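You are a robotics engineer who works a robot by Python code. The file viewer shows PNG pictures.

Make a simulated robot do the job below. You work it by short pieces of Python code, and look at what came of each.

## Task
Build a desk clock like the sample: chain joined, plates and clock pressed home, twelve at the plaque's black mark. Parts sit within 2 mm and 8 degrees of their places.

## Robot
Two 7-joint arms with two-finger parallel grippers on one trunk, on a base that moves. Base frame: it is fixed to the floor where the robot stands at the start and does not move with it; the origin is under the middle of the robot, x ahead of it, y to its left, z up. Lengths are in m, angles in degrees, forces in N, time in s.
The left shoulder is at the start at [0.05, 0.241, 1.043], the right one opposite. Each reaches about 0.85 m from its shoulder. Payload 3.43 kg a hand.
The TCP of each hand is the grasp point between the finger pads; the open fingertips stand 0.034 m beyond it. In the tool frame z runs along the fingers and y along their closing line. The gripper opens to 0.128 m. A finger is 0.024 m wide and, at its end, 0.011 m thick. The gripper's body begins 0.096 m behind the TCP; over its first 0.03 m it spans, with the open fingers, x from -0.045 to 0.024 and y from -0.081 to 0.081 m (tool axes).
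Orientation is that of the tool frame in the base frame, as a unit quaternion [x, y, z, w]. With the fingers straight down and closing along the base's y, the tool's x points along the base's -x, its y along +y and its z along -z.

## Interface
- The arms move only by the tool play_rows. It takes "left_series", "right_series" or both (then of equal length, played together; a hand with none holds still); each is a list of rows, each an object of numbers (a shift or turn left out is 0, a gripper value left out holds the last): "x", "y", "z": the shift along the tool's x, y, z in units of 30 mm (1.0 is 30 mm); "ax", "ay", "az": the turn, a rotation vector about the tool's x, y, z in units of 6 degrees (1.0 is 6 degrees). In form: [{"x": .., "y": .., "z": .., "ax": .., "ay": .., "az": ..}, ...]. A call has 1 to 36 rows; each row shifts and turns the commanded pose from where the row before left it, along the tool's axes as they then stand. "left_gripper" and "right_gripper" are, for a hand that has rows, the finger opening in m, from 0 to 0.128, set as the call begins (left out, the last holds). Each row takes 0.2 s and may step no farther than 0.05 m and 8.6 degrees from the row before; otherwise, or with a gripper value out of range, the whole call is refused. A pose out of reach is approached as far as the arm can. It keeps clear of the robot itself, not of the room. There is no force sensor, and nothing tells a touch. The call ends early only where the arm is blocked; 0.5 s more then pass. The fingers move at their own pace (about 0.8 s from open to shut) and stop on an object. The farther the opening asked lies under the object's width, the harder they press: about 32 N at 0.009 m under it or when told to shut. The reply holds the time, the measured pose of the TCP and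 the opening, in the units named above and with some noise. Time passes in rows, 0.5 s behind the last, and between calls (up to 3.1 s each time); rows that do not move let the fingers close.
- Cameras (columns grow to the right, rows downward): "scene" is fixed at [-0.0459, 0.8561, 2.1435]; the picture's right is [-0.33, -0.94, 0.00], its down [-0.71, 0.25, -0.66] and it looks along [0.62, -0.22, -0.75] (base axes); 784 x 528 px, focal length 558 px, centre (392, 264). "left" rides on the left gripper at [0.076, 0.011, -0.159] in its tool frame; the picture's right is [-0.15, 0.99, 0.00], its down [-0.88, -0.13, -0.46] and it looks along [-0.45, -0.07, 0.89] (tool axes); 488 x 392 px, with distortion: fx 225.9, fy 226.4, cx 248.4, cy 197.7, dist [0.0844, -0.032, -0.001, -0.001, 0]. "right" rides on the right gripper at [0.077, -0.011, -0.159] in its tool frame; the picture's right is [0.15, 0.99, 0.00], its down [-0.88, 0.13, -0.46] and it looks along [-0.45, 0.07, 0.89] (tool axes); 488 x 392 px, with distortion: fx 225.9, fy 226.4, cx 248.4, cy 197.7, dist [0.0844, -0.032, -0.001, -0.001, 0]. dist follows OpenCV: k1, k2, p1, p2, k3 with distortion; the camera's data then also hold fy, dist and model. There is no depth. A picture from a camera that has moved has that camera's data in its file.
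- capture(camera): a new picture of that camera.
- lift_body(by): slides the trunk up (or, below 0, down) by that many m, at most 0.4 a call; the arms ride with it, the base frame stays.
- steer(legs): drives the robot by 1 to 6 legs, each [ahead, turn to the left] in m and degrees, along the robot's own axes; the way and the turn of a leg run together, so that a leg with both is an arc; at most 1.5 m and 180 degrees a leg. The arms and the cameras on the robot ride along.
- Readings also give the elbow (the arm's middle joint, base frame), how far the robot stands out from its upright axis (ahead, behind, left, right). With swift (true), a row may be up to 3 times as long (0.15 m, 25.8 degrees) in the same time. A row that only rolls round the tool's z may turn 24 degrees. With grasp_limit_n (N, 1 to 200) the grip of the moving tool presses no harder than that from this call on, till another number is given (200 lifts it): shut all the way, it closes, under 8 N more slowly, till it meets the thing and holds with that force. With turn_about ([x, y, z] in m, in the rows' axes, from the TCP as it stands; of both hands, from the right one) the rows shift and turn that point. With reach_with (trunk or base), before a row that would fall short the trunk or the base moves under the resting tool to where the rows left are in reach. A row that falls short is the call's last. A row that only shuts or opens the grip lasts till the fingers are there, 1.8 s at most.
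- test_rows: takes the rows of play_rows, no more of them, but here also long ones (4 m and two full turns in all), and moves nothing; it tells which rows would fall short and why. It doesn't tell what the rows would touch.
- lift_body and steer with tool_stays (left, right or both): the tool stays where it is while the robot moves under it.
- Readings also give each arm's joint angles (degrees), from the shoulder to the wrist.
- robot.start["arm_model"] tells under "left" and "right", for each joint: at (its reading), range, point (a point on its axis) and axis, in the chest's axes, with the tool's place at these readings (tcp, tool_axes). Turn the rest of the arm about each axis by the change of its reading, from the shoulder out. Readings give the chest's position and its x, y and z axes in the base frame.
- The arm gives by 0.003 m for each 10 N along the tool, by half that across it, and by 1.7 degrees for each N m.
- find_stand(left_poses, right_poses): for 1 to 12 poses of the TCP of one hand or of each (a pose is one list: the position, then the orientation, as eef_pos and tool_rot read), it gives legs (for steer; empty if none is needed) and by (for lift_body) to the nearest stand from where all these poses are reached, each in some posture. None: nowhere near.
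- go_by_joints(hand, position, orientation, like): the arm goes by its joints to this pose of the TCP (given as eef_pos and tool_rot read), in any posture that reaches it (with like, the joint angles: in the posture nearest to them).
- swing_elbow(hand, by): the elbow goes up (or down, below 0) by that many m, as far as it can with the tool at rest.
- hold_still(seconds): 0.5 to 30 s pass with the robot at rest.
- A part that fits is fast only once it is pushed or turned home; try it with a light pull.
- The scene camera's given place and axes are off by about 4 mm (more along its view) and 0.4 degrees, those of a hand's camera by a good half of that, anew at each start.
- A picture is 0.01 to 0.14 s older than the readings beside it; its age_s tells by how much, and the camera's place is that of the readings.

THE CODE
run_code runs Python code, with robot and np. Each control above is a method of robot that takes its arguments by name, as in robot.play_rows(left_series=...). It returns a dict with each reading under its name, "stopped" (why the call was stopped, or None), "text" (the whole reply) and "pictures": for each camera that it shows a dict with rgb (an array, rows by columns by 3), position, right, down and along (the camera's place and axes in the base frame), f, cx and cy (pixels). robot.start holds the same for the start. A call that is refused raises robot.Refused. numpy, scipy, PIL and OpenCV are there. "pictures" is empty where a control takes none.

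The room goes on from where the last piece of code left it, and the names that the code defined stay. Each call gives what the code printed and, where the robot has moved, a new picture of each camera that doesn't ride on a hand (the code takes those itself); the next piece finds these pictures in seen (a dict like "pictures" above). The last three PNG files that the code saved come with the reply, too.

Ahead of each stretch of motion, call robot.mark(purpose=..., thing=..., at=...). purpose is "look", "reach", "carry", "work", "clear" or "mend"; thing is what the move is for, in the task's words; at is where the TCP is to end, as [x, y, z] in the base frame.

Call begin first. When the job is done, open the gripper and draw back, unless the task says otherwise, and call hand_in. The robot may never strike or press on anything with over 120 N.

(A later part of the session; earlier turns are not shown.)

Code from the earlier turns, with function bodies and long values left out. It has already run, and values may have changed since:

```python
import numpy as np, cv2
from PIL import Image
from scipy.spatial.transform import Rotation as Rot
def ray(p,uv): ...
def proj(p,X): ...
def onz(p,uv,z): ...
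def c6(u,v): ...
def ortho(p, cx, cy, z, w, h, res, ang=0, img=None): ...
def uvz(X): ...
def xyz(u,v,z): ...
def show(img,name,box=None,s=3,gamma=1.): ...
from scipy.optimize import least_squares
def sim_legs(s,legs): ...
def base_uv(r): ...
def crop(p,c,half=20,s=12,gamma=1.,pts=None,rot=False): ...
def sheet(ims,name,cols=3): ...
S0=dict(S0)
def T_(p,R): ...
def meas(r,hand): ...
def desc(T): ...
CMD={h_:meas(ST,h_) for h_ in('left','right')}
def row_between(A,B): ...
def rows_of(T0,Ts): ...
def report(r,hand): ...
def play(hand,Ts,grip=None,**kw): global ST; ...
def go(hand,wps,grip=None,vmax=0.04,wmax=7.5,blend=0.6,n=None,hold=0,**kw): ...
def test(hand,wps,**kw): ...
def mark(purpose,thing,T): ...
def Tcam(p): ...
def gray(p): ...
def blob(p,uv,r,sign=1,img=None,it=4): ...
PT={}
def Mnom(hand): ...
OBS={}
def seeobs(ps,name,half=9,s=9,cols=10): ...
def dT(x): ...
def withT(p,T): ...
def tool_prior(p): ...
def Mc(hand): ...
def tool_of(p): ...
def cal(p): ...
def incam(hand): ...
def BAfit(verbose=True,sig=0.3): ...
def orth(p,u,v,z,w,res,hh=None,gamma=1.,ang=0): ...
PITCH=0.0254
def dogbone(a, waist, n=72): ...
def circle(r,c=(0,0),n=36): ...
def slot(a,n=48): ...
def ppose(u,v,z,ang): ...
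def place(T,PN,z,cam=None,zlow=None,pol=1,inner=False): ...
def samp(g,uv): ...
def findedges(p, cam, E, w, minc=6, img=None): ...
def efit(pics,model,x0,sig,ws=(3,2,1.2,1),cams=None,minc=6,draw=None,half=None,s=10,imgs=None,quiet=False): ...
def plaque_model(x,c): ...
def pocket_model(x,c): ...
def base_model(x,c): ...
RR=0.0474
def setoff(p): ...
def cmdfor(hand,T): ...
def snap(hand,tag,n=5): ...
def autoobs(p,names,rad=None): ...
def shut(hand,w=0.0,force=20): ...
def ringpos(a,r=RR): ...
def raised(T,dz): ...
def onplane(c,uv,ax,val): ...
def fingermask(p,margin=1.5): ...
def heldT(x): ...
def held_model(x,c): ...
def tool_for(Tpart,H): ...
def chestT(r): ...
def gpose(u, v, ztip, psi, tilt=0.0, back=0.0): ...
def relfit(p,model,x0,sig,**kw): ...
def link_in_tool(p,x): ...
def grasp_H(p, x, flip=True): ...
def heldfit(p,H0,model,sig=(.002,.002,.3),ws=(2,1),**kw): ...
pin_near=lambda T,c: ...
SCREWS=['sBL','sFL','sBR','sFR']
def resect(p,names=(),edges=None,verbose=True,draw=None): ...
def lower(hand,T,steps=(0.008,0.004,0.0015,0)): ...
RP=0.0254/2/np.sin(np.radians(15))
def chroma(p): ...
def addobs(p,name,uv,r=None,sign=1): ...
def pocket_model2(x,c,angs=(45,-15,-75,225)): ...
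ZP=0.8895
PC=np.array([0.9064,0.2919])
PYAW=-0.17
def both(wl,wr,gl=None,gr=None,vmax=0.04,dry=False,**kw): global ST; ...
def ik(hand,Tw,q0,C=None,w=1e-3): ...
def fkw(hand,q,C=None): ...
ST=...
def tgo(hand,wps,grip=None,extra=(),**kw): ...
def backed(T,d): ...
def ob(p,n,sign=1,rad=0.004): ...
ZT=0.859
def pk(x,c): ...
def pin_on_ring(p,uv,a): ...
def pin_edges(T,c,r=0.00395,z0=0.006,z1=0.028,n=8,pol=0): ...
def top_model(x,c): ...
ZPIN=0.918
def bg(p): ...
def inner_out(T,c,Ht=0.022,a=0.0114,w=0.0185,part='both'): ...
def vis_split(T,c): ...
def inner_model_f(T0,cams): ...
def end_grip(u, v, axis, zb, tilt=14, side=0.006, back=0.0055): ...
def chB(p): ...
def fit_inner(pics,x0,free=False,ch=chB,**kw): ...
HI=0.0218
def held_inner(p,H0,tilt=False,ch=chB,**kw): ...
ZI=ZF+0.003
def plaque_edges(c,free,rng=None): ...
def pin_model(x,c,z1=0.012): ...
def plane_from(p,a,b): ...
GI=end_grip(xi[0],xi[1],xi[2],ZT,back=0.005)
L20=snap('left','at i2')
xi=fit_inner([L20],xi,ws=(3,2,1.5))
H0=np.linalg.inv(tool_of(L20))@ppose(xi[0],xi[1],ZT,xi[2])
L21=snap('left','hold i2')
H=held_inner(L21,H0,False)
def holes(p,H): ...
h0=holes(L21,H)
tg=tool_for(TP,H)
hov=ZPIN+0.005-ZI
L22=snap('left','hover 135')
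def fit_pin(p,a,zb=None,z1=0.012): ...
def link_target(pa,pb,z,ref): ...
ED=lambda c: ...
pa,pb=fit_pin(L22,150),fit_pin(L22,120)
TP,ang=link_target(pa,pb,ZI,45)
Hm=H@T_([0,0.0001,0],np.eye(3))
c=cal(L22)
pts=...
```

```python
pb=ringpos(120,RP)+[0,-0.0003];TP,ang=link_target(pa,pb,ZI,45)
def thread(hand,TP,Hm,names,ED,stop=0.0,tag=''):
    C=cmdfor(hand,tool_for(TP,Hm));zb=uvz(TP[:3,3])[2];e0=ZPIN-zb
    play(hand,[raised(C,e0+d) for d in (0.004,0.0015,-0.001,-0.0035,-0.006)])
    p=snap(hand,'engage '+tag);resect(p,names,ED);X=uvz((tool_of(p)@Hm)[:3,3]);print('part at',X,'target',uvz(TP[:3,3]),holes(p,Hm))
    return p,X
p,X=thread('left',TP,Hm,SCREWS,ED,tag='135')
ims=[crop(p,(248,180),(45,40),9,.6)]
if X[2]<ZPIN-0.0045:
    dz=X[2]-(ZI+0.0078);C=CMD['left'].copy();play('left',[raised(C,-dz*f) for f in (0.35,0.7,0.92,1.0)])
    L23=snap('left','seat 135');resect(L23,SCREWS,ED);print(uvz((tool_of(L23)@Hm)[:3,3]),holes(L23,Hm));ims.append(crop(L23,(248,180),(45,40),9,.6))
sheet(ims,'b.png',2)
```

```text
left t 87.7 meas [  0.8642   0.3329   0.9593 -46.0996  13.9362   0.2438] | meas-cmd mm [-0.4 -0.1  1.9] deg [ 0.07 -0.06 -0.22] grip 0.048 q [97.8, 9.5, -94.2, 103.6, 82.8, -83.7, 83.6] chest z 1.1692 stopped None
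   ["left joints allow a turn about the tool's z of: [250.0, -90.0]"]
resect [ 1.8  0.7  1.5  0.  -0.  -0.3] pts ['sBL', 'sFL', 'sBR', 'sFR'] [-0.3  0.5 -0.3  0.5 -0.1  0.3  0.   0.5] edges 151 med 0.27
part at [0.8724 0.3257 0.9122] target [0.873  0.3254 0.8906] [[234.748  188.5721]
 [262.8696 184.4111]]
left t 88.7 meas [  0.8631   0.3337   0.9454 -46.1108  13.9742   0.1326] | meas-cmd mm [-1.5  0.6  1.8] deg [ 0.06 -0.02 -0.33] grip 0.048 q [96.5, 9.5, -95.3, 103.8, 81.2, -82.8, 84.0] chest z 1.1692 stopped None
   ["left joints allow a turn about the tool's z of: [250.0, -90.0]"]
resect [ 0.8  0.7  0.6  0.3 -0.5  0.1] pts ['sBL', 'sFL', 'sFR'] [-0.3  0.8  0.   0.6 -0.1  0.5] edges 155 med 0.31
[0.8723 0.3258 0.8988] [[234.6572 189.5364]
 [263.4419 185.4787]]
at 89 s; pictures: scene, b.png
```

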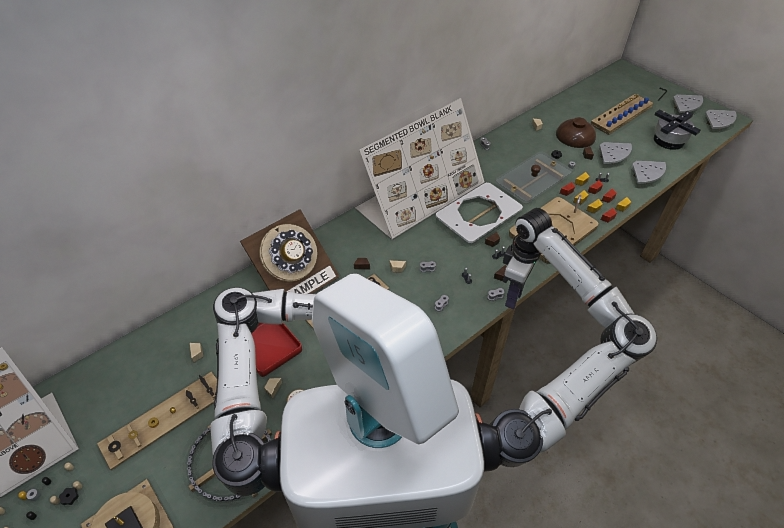

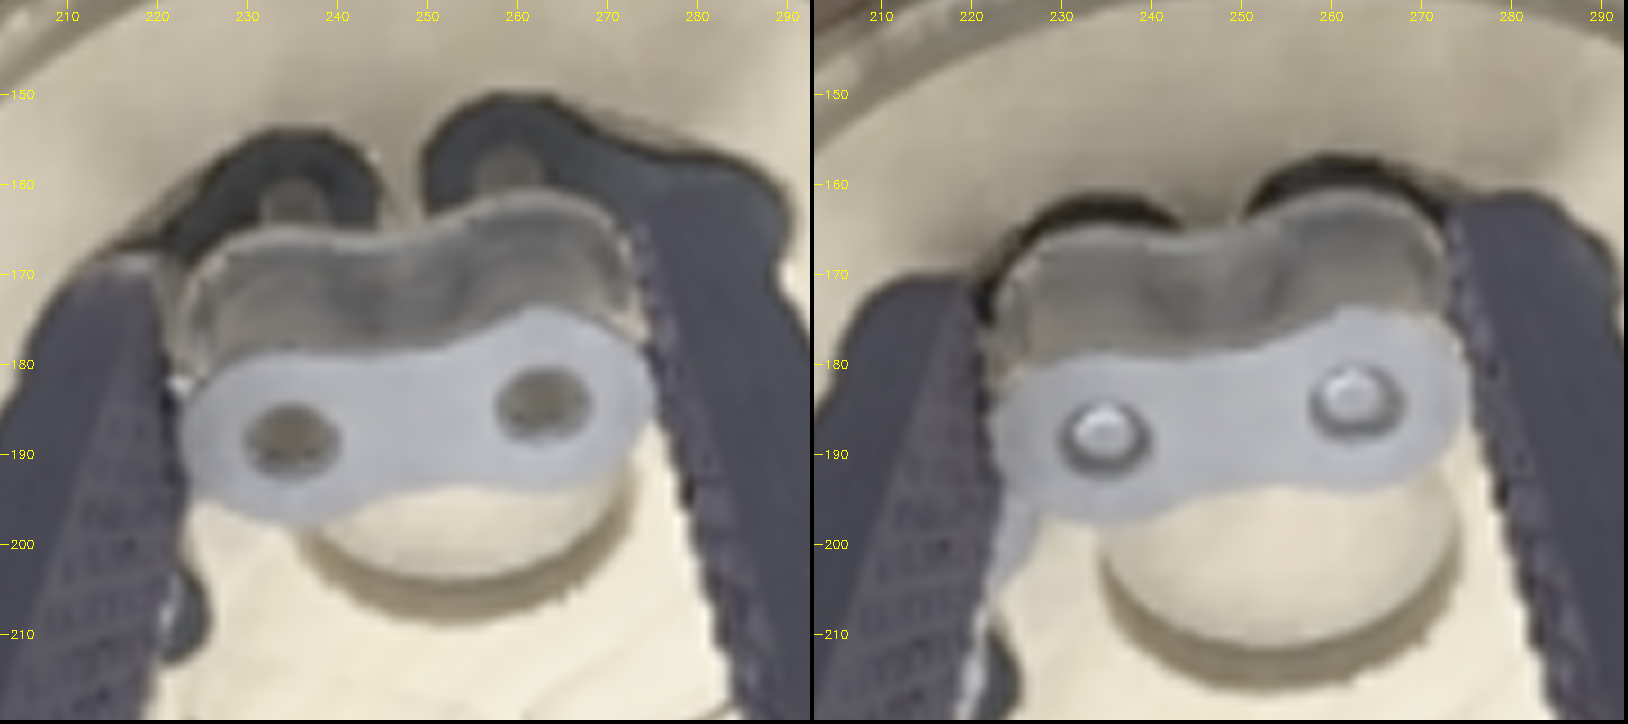

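```python
mark('clear','inner link',raised(CMD['left'],0.08))
shut('left',0.054)
L24=snap('left','released 135')
S0['id']=-1
sob={'sFL':c6(917,1085),'sFR':c6(1210,866),'sBL':c6(677,829),'sBR':c6(967,632),'p1a':(301.3,368),'p1b':(308.5,361.9),'p2a':(321.6,378.7),'p2b':(331.5,376.3),'p5a':np.array([722,507])/8+[60,270]-.5,'p5b':np.array([684,463])/8+[60,270]-.5}
sob={n:blob(S0,uv,1.4) for n,uv in sob.items()}
for n,uv in dict(i1a=(1184,280),i1b=(1238,230),i2a=(190,849),i2b=(271,799)).items(): sob[n]=blob(S0,np.array(uv)/8+[60,270]-.5,1.4,-1)
TS=Tcam(S0)
def sres(y): return np.r_[(proj(withT(S0,TS@dT(y*np.r_[.004,.004,.008,[.007]*3])),[PT[n] for n in sob])-list(sob.values())).ravel()/.3,y]
so=least_squares(sres,np.zeros(6));print(so.x,np.round(so.fun[:-6]*.3,1))
SC=withT(S0,TS@dT(so.x*np.r_[.004,.004,.008,[.007]*3]))
sheet([crop(L24,(248,182),(45,40),9,.6)],'b.png',1)
sheet([crop(SC,(486,143),20,16,.7),crop(SC,(603,177),20,16,.7),crop(SC,(480,275),40,8,.7),crop(SC,(440,285),40,8,.7)],'a.png',2)
Image.fromarray(ortho(SC,*xyz(1.08,-0.45,0)[:2],ZT+0.01,1.1,0.7,0.0007,21.3)).save('c.png')
```

```text
left t 89.7 meas [  0.8633   0.334    0.945  -46.114   14.0853   0.1578] | meas-cmd mm [-1.2  1.   1.4] deg [ 0.05  0.09 -0.31] grip 0.0552 q [96.4, 9.5, -95.4, 103.9, 81.0, -82.7, 84.1] chest z 1.1692 stopped None
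   ["left joints allow a turn about the tool's z of: [250.0, -90.0]"]
[ 0.2603  0.4105  0.4683 -1.0397 -0.4062 -0.5502] [-0.2 -0.1 -0.1  0.  -0.2 -0.4 -0.1  0.   0.1  0.2  0.3 -0.   0.1  0.2  0.1  0.1 -0.2  0.2  0.1 -0.3  0.2  0.1  0.2  0.1 -0.  -0.1 -0.1  0.1]
at 90 s; pictures: scene, b.png, a.png, c.png
```

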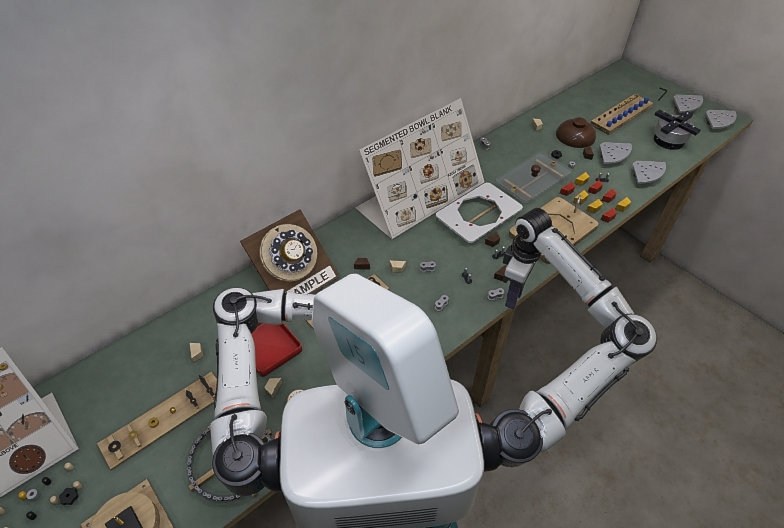

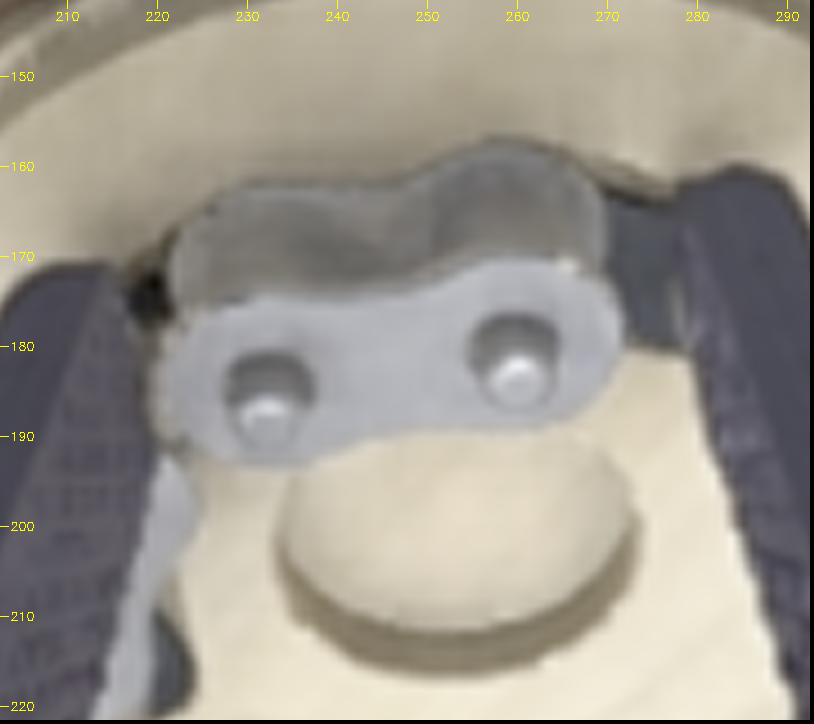

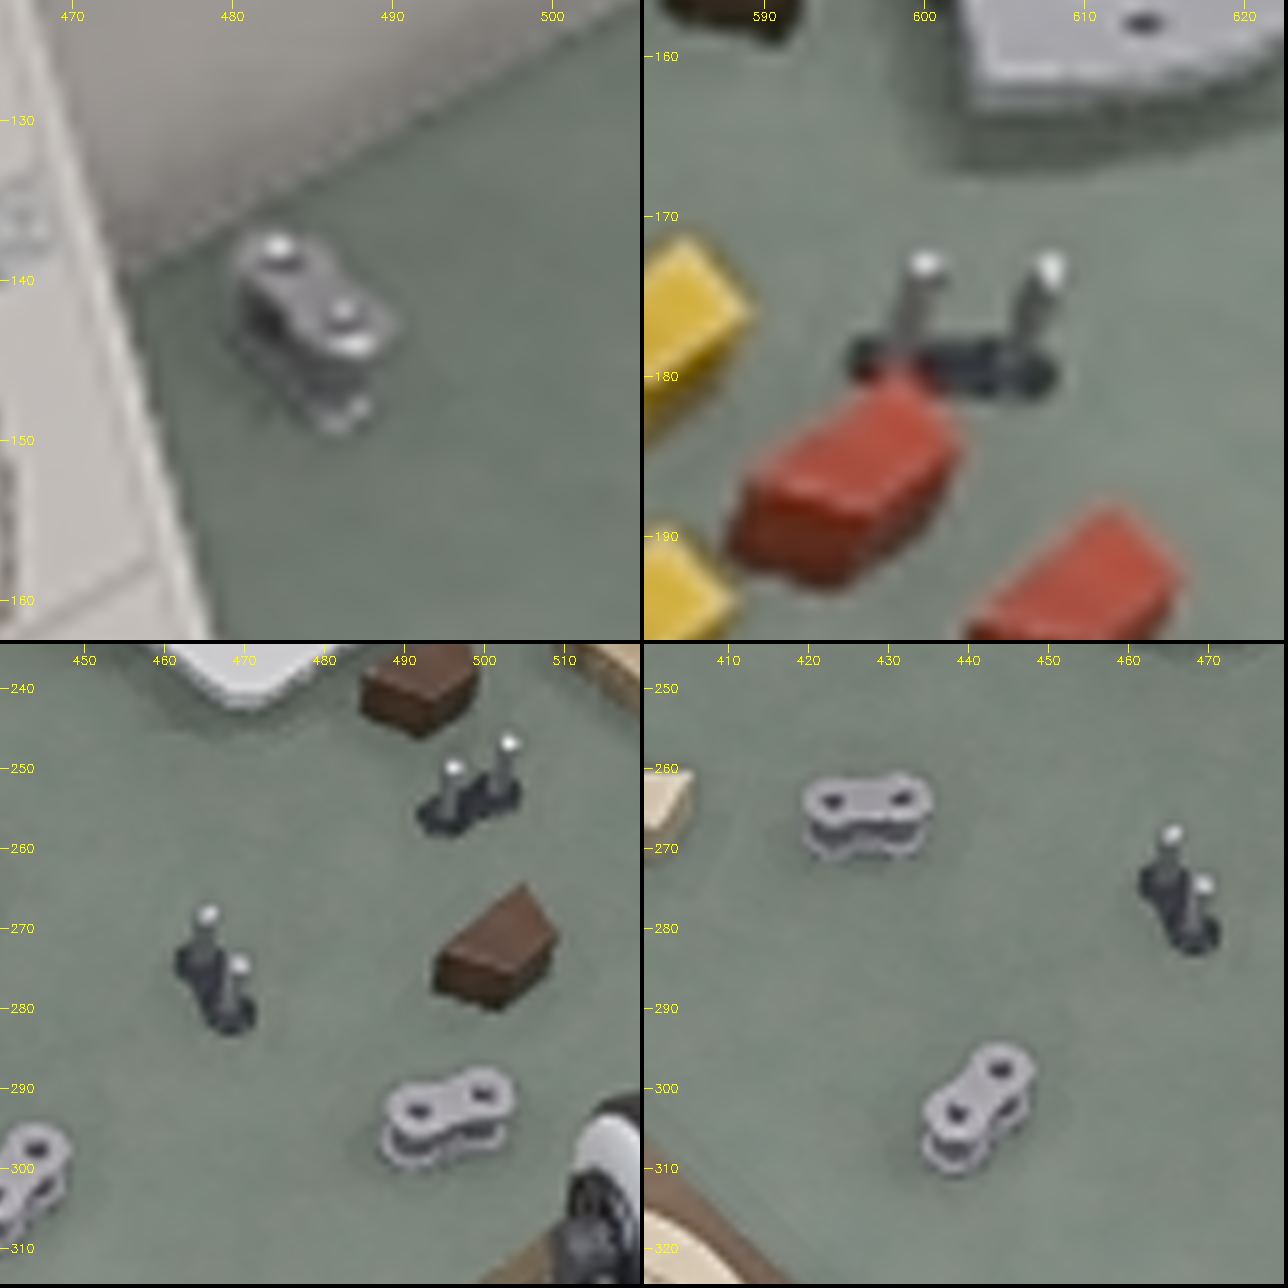

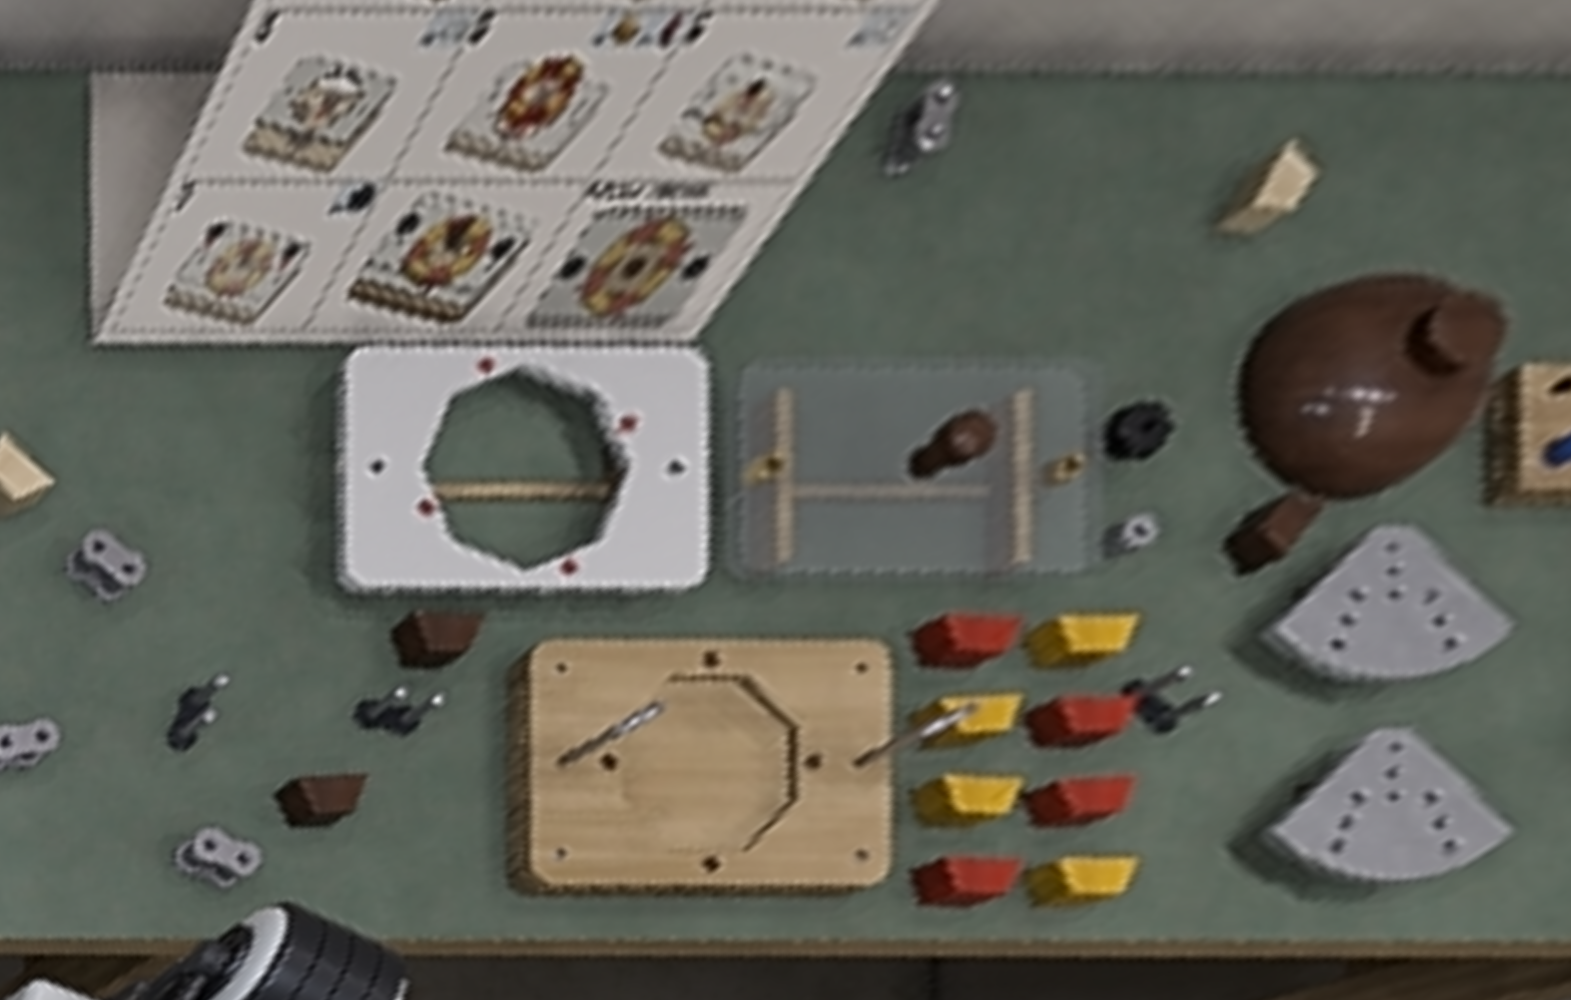

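```python
L25=snap('left','released 135 b');resect(L25,SCREWS,ED)
c=cal(L25);pts=[]
for a in(90,120,150,180,210,240): pts+=[place(ppose(*ringpos(a,RP),ZPIN,0),circle(.003,n=12),0)[:,:3]]
sheet([crop(p,(248,182),(45,40),9,.6,proj(c,np.vstack(pts)) if p is L25 else None) for p in (L24,L25)],'b.png',2)
for n,uv,z_ in [('i6',[(482.8,138.6),(486.9,142.6)],0.880),('p6',[(600.1,173),(607.9,173.3)],0.8892),('p4',[(496.2,250),(503.1,246.8)],.8892),('p3',[(465.6,268.2),(469.4,274.6)],.8892),('i5',[(491.9,293),(499.9,290.9)],.88),('i3',[(423,264.2),(431.7,263.8)],.88),('i4',[(438.5,303.2),(444.1,297.8)],.88)]:
    X=uvz(onz(SC,uv,z_));d=X[0]-X[1];print(n,X.mean(0),np.degrees(np.arctan2(d[1],d[0])),np.linalg.norm(d))
print('sign',uvz(onz(SC,[(393,239),(485,183)],ZT+.002)))
c_=uvz(SC['position']);v=uvz(ray(SC,(461,98))[0]);print('sign top',c_+v*(-0.385-c_[1])/v[1])
```

```text
resect [ 1.   1.7 -0.   0.3 -0.3 -0.1] pts ['sBL', 'sFL', 'sFR'] [-1.2  0.9 -1.   1.  -0.6  0.6] edges 155 med 0.34
i6 [ 1.341  -0.5441  0.88  ] -12.85042387592056 0.027257011390819076
p6 [ 0.9398 -0.7146  0.8892] 46.378875402177925 0.026609940170925373
p4 [ 0.932  -0.1775  0.8892] 80.02654355666475 0.026221804082118917
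p3 [ 0.9306 -0.0375  0.8892] -20.135886714026476 0.02614320918339686
i5 [ 0.8284 -0.051   0.88  ] 67.54395011647266 0.0250448536054792
i3 [1.0333 0.0273 0.88  ] 53.28431097530597 0.026120991487514157
i4 [0.9071 0.0896 0.88  ] 98.25205137106592 0.025558492743780893
sign [[ 1.1917  0.0276  0.861 ]
 [ 1.1898 -0.3894  0.861 ]]
sign top [ 1.3383 -0.385   1.1258]
at 90 s; pictures: b.png
```

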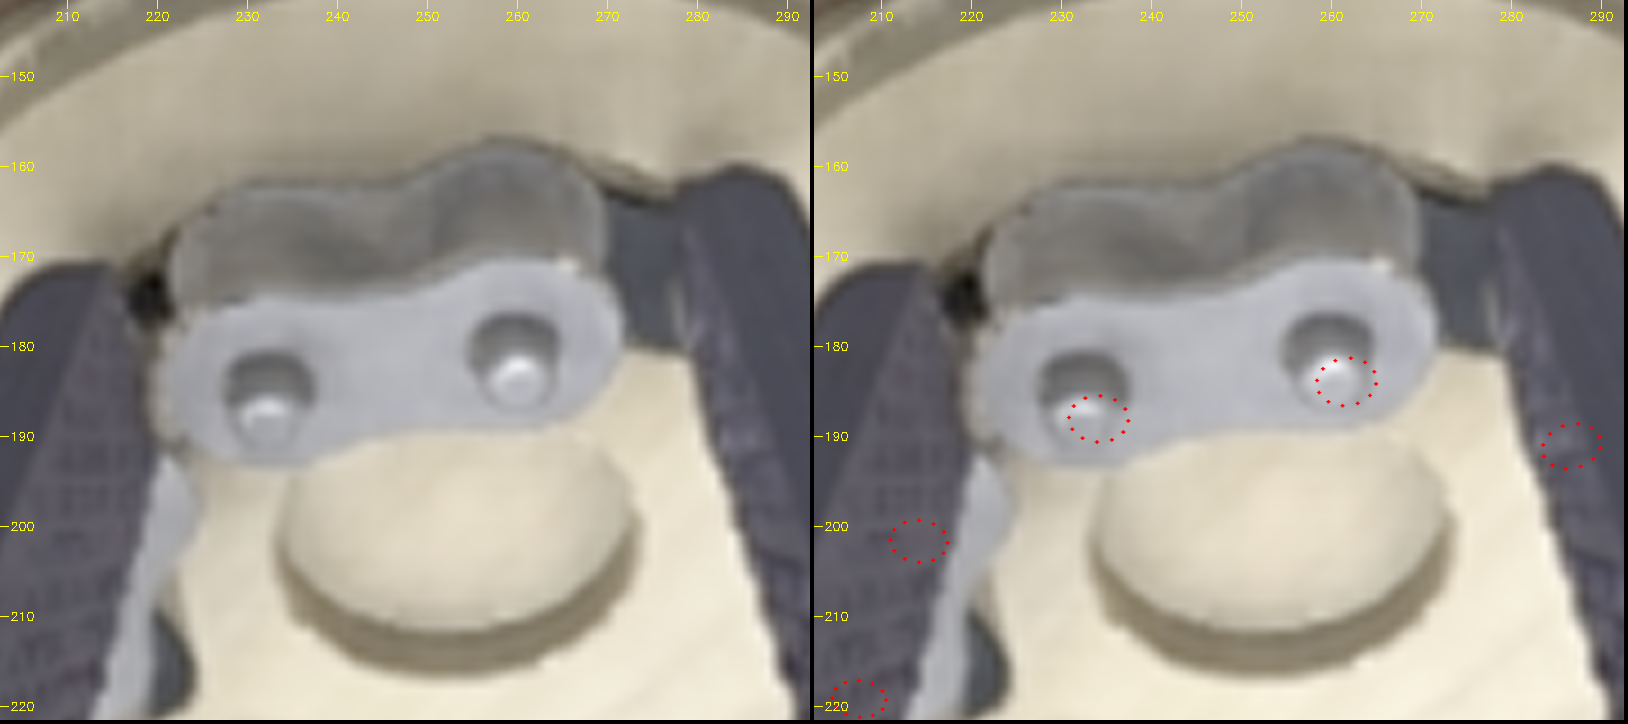

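```python
a=np.array(L23['rgb'],np.float32);b=np.array(L25['rgb'],np.float32)
show(np.hstack([a[70:260,140:370],b[70:260,140:370]]),'a.png',None,4,.6)
d=np.dstack([gray(L23),gray(L25),gray(L25)]);show(d[60:260,130:380],'b.png',None,6,.6)
for n in('sBL','sFL','sFR'): print(n,OBS[(L23['id'],n)],OBS[(L25['id'],n)])
T=tool_of(L25)
for sx in(-1,1): print([uvz((T@[sx*0.0118,-0.0276-k_*0.011,0.034,1])[:3]) for k_ in(0,1)])
print(ringpos(180,RP),ZI+HI)
```

```text
sBL [358.8163 177.8704] [358.7321 178.2282]
sFL [233.3311  84.1987] [233.0797  84.393 ]
sFR [156.4765 207.9044] [156.1475 208.032 ]
[array([0.8585, 0.3022, 0.9156]), array([0.8506, 0.2946, 0.9156])]
[array([0.8426, 0.3187, 0.9099]), array([0.8347, 0.3111, 0.9098])]
[0.8573 0.292 ] 0.9124
at 90 s; pictures: a.png, b.png
```

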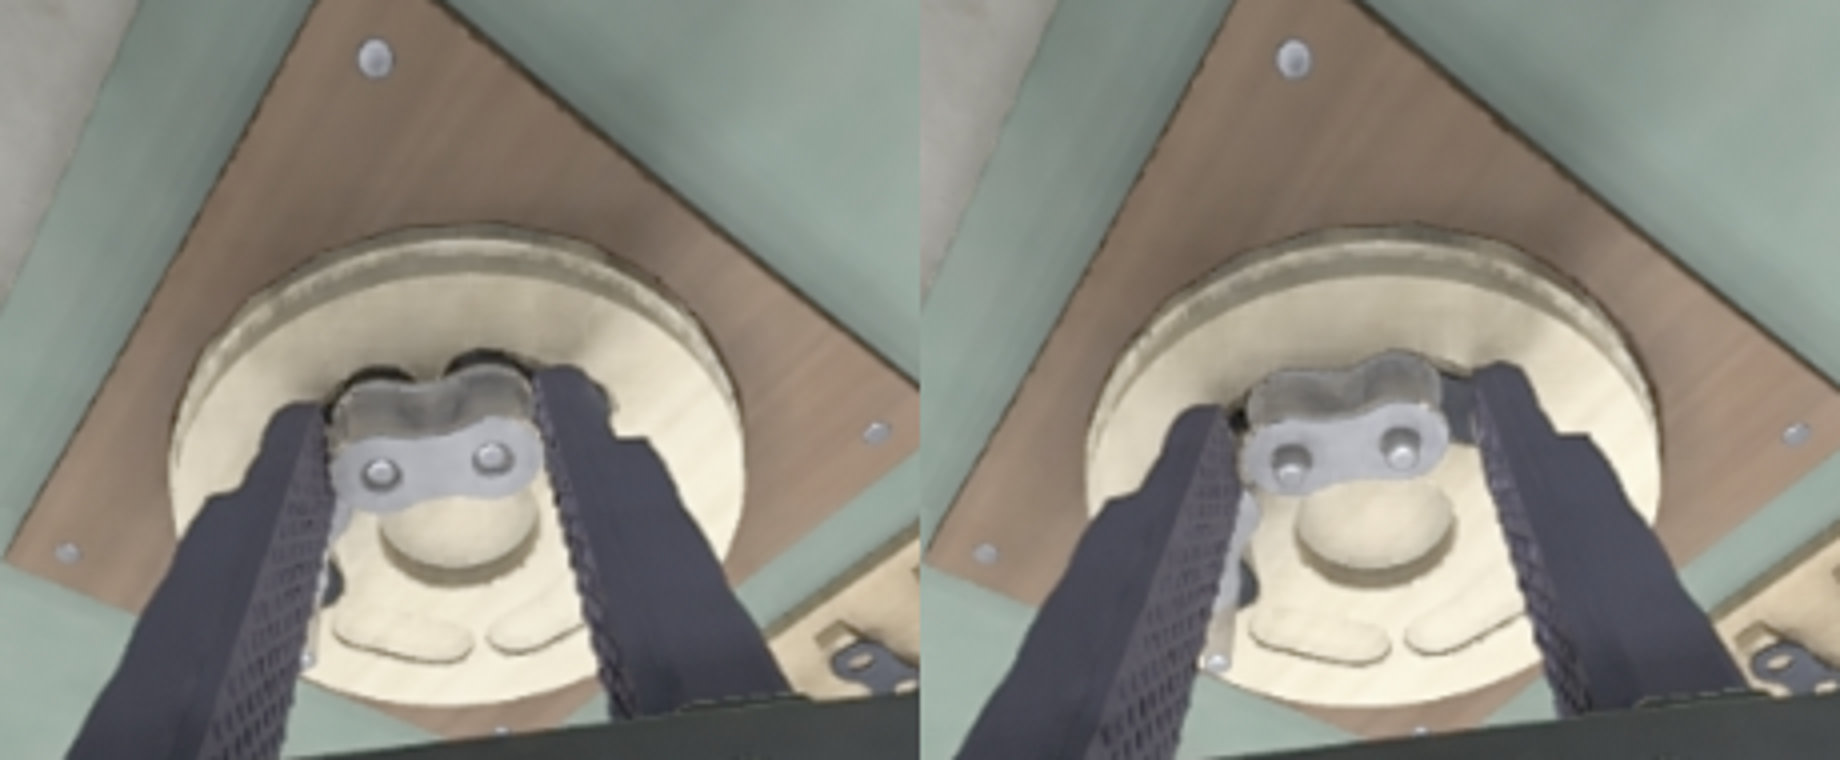

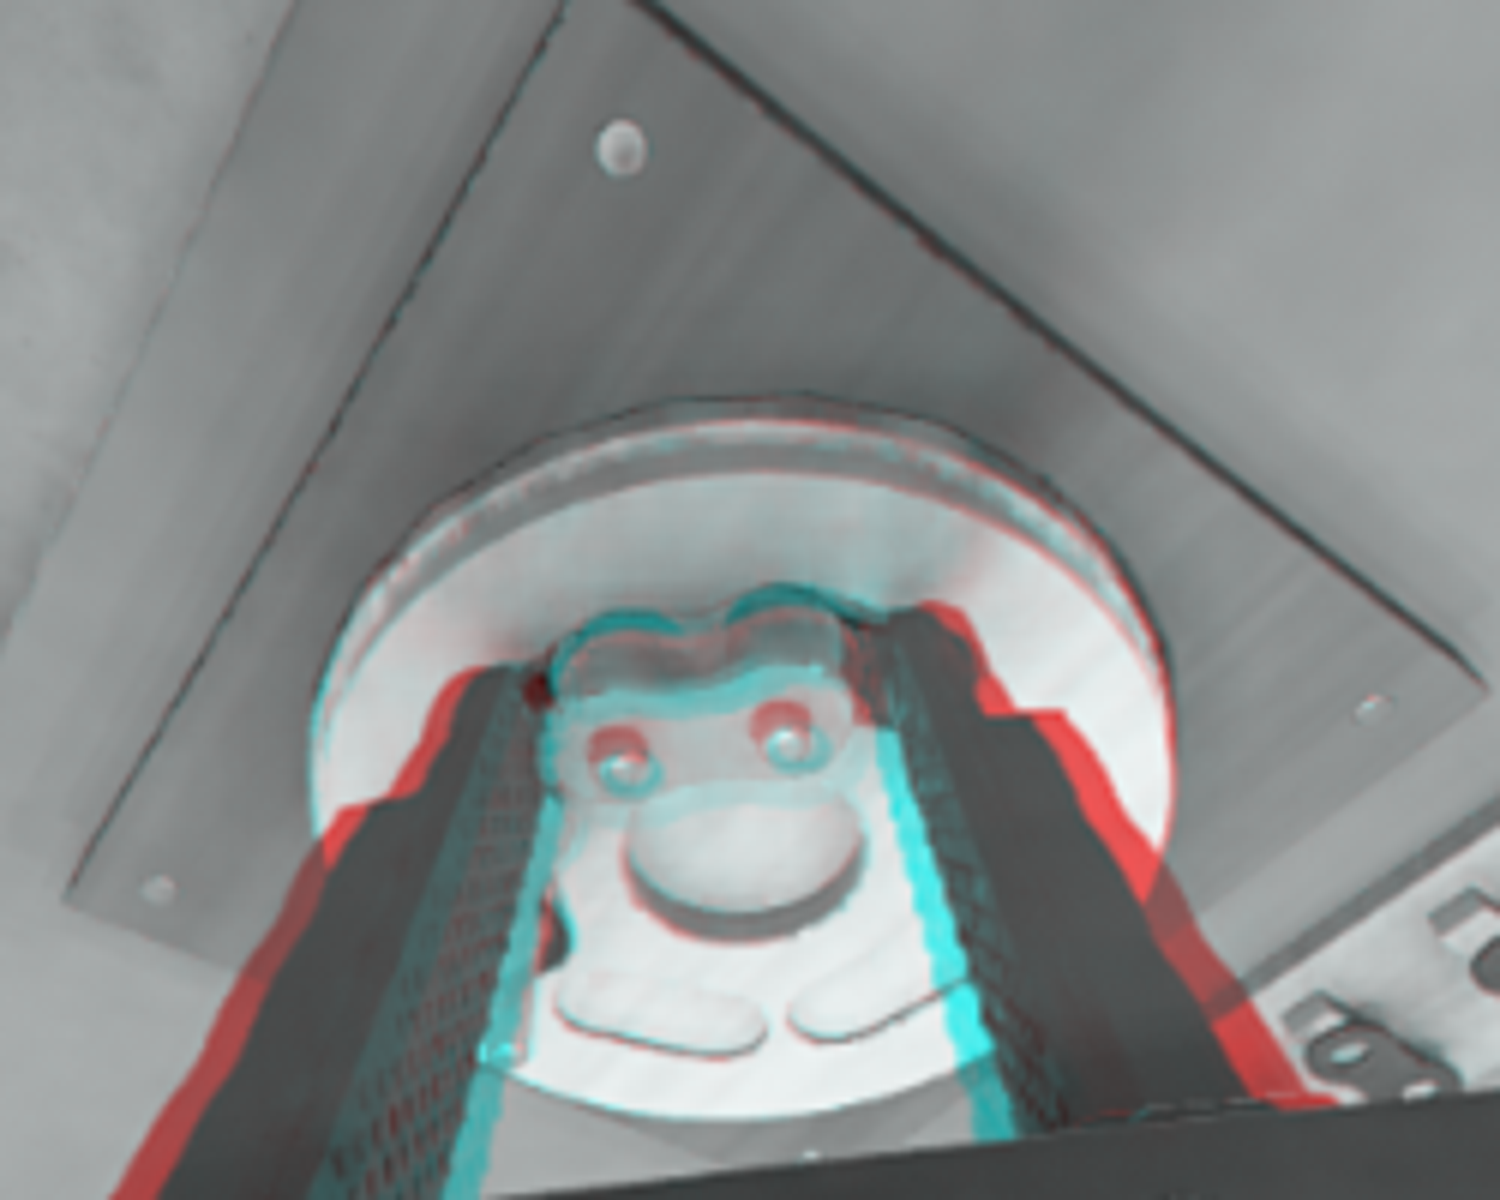

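```python
C=CMD['left'].copy()
play('left',[C,C,raised(C,0.002),raised(C,0.007),raised(C,0.018),raised(C,0.04),raised(C,0.065),raised(C,0.08)],grip=0.050)
L26=snap('left','after 135');resect(L26,SCREWS)
def plaque_fit(pics,angs=(45,-15,-75),hole=True,**kw):
    global PC,PYAW
    def m(x,c):
        T=ppose(x[0],x[1],ZP,x[2]);out=[place(T,circle(0.0790,n=120),0,pol=-1)]
        if hole: out.append(place(T,circle(0.0237,n=60),0,pol=1))
        for a in angs: out.append(place(T@T_([RR*np.cos(np.radians(a)),RR*np.sin(np.radians(a)),-.0005],Rot.from_euler('z',np.radians(a+90)).as_matrix()),slot(0.0106),0,pol=2))
        return np.vstack(out)
    return efit(pics,m,[*PC,PYAW],[.002,.002,2],ws=(2,1.2,1),minc=3,**kw)
for p in (L22,L26):
    resect(p,SCREWS);plaque_fit([p],(-15,-75),False)
c=cal(L26);pts=[]
for a in(90,120,150,180,210,240): pts+=[place(ppose(*ringpos(a,RP),ZPIN,0),circle(.003,n=12),0)[:,:3]]
sheet([crop(L26,(250,150),(62,50),12,.6,proj(c,np.vstack(pts)))],'b.png',1)
```

```text
left t 92.1 meas [  0.8642   0.3336   1.0247 -46.114   14.0853   0.1578] | meas-cmd mm [-0.3  0.5  1.1] deg [ 0.05  0.09 -0.31] grip 0.0503 q [103.7, 9.8, -88.4, 101.7, 90.1, -88.9, 81.0] chest z 1.1699 stopped None
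   ["left joints allow a turn about the tool's z of: [250.0, -90.0]"]
resect [-0.3  0.4 -0.3 -0.1 -0.2 -0.3] pts ['sBL', 'sFL', 'sBR', 'sFR'] [-0.   0.  -0.1 -0.2  0.2  0.2  0.1  0.2] 
resect [ 0.4  0.6 -0.6 -0.1 -0.1 -0.2] pts ['sBL', 'sFL', 'sBR', 'sFR'] [ 0.   0.1 -0.1 -0.4  0.1  0.1  0.1  0.2] 
fit [ 0.9067  0.2911 -0.8386] sd [0.0001 0.0001 0.2296] n 154 med px 0.20
resect [-0.3  0.4 -0.3 -0.1 -0.2 -0.3] pts ['sBL', 'sFL', 'sBR', 'sFR'] [-0.   0.  -0.1 -0.2  0.2  0.2  0.1  0.2] 
fit [0.9059 0.2905 0.7327] sd [0.0001 0.0001 0.1926] n 166 med px 0.19
at 92 s; pictures: scene, b.png
```

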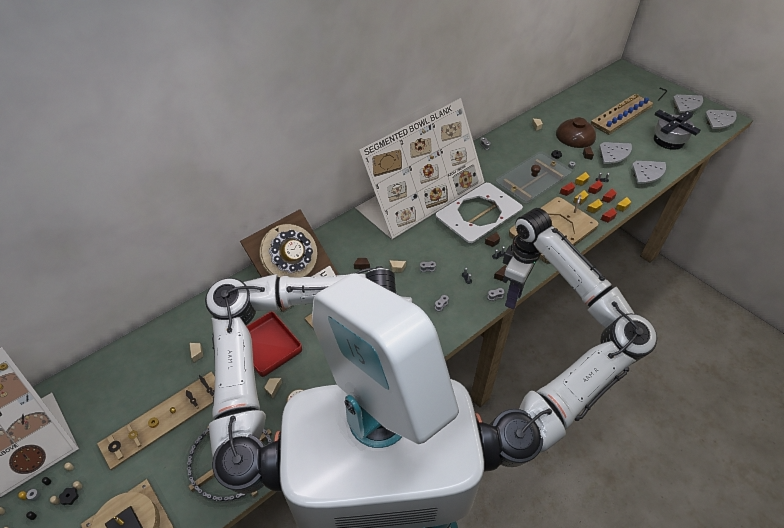

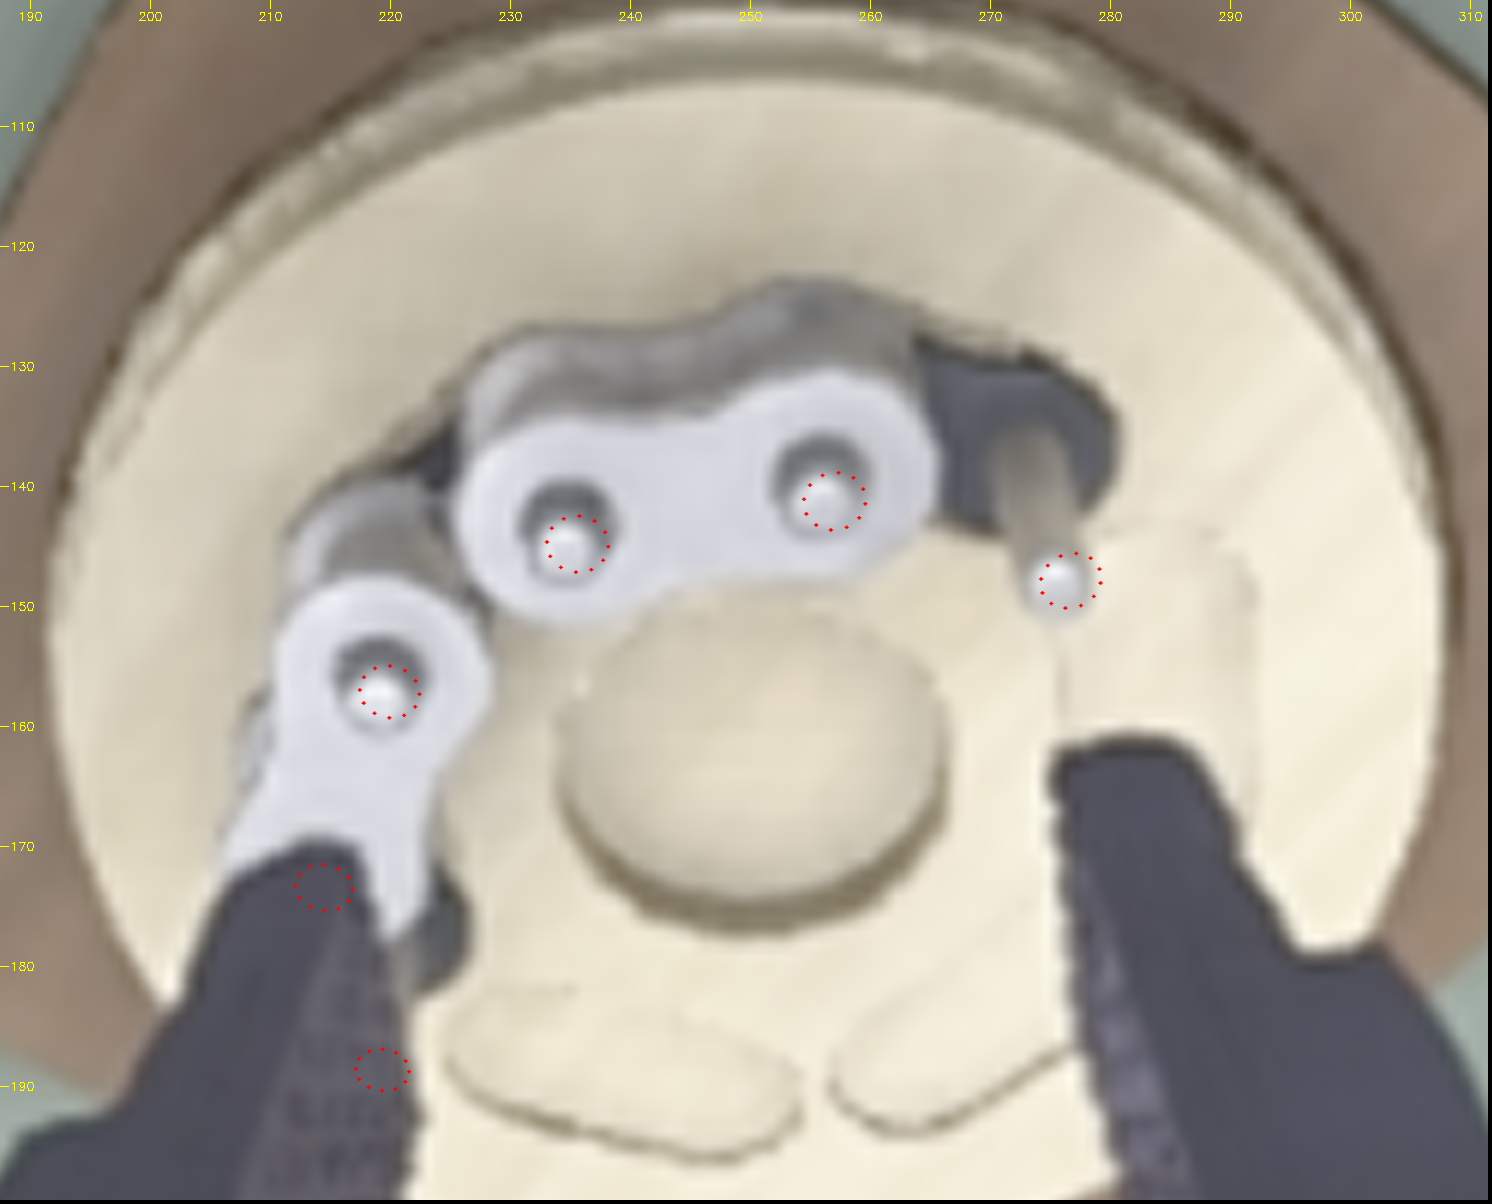

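```python
s0=base_uv(ST);cu=uvz(ST['chest position']);ax=ST['chest axes'][0];s0=np.array([cu[0],cu[1],np.degrees(np.arctan2(ax[1],ax[0]))-21.3]);print(s0)
goal=np.array([0.555-0.06*np.cos(np.radians(30)),-0.60+0.06*np.sin(np.radians(30)),-30.])
mk=lambda x:[[-0.17,-90-s0[2]],[x[0],0],[x[1],60.]]
x=least_squares(lambda x:(sim_legs(s0,mk(x))-goal)[:2],[1.1,0.1]).x
legs=[[float(a),float(b)] for a,b in mk(x)];print(legs,[sim_legs(s0,legs[:i]) for i in (1,2,3)])
C0=chestT(ST)
robot.mark(purpose='reach',thing='inner link and pin link',at=[float(a) for a in xyz(1.341,-0.544,0.9)])
r=robot.steer(legs=legs);ST=r;print(r['text'])
def base_now():
    cu=uvz(ST['chest position']);ax=ST['chest axes'][0];return np.array([cu[0],cu[1],np.degrees(np.arctan2(ax[1],ax[0]))-21.3])
print(base_now())
def ride(C0):
    D=chestT(ST)@np.linalg.inv(C0)
    yaw=np.arctan2(D[1,0],D[0,0]);D2=T_(np.zeros(3),Rot.from_euler('z',yaw).as_matrix());D2[:3,3]=chestT(ST)[:3,3]-D2[:3,:3]@C0[:3,3]
    for h_ in CMD: CMD[h_]=D2@CMD[h_];report(ST,h_)
ride(C0)
La=snap('left','pre R');Ra=snap('right','pre R');show(La['rgb'],'a.png',None,2.5);show(Ra['rgb'],'b.png',None,2.5)
```

```text
[  0.5446   0.6021 -34.7971]
[[-0.17, -55.20292961563125], [1.2577931305442458, 0.0], [0.07158024660233375, 60.0]] [array([  0.4689,   0.747 , -90.    ]), array([  0.4689,  -0.5108, -90.    ]), array([  0.503,  -0.57 , -30.   ])]
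t: 103.5
left_eef_pos: [1.0765, -0.4358, 1.0257]
left_tool_rot: [0.168, 0.978, -0.018, 0.121]
left_grip_width: 0.0503
left_joint angles: [103.7, 9.5, -88.3, 101.6, 90.2, -89.2, 81.2]
left_elbow: [1.0579, -0.1173, 1.242]
right_eef_pos: [1.083, -0.7702, 1.0516]
right_tool_rot: [-0.395, 0.919, -0.001, 0.0]
right_grip_width: 0.0295
right_joint angles: [105.0, 61.4, -89.1, 92.1, 97.6, -103.8, -23.3]
right_elbow: [0.8111, -0.8713, 1.216]
trunk travel left (down, up): [-0.341, 0.06]
robot x, y, heading: [0.6709, -0.3395, -8.3]
stands out: [0.535, 0.28, 0.319, 0.565]
chest position: [0.6728, -0.3371, 1.171]
chest axes: [[0.9891, -0.147, 0.0003], [0.147, 0.9891, 0.0005], [-0.0004, -0.0004, 1.0]]
[  0.5044  -0.5585 -29.7534]
left t 103.5 meas [  0.8447  -0.7971   1.0257 -40.8339  14.0521   0.3219] | meas-cmd mm [-2.1  1.3  1. ] deg [ 0.29  0.06 -0.14] grip 0.0503 q [103.7, 9.5, -88.3, 101.6, 90.2, -89.2, 81.2] chest z 1.171 stopped None
right t 103.5 meas [ 0.7292 -1.111   1.0516 25.2175 -0.0452 -0.1052] | meas-cmd mm [-0.1  1.9  0.5] deg [ 0.17 -0.05 -0.11] grip 0.0295 q [105.0, 61.4, -89.1, 92.1, 97.6, -103.8, -23.3] chest z 1.171 stopped None
at 104 s; pictures: scene, a.png, b.png
```

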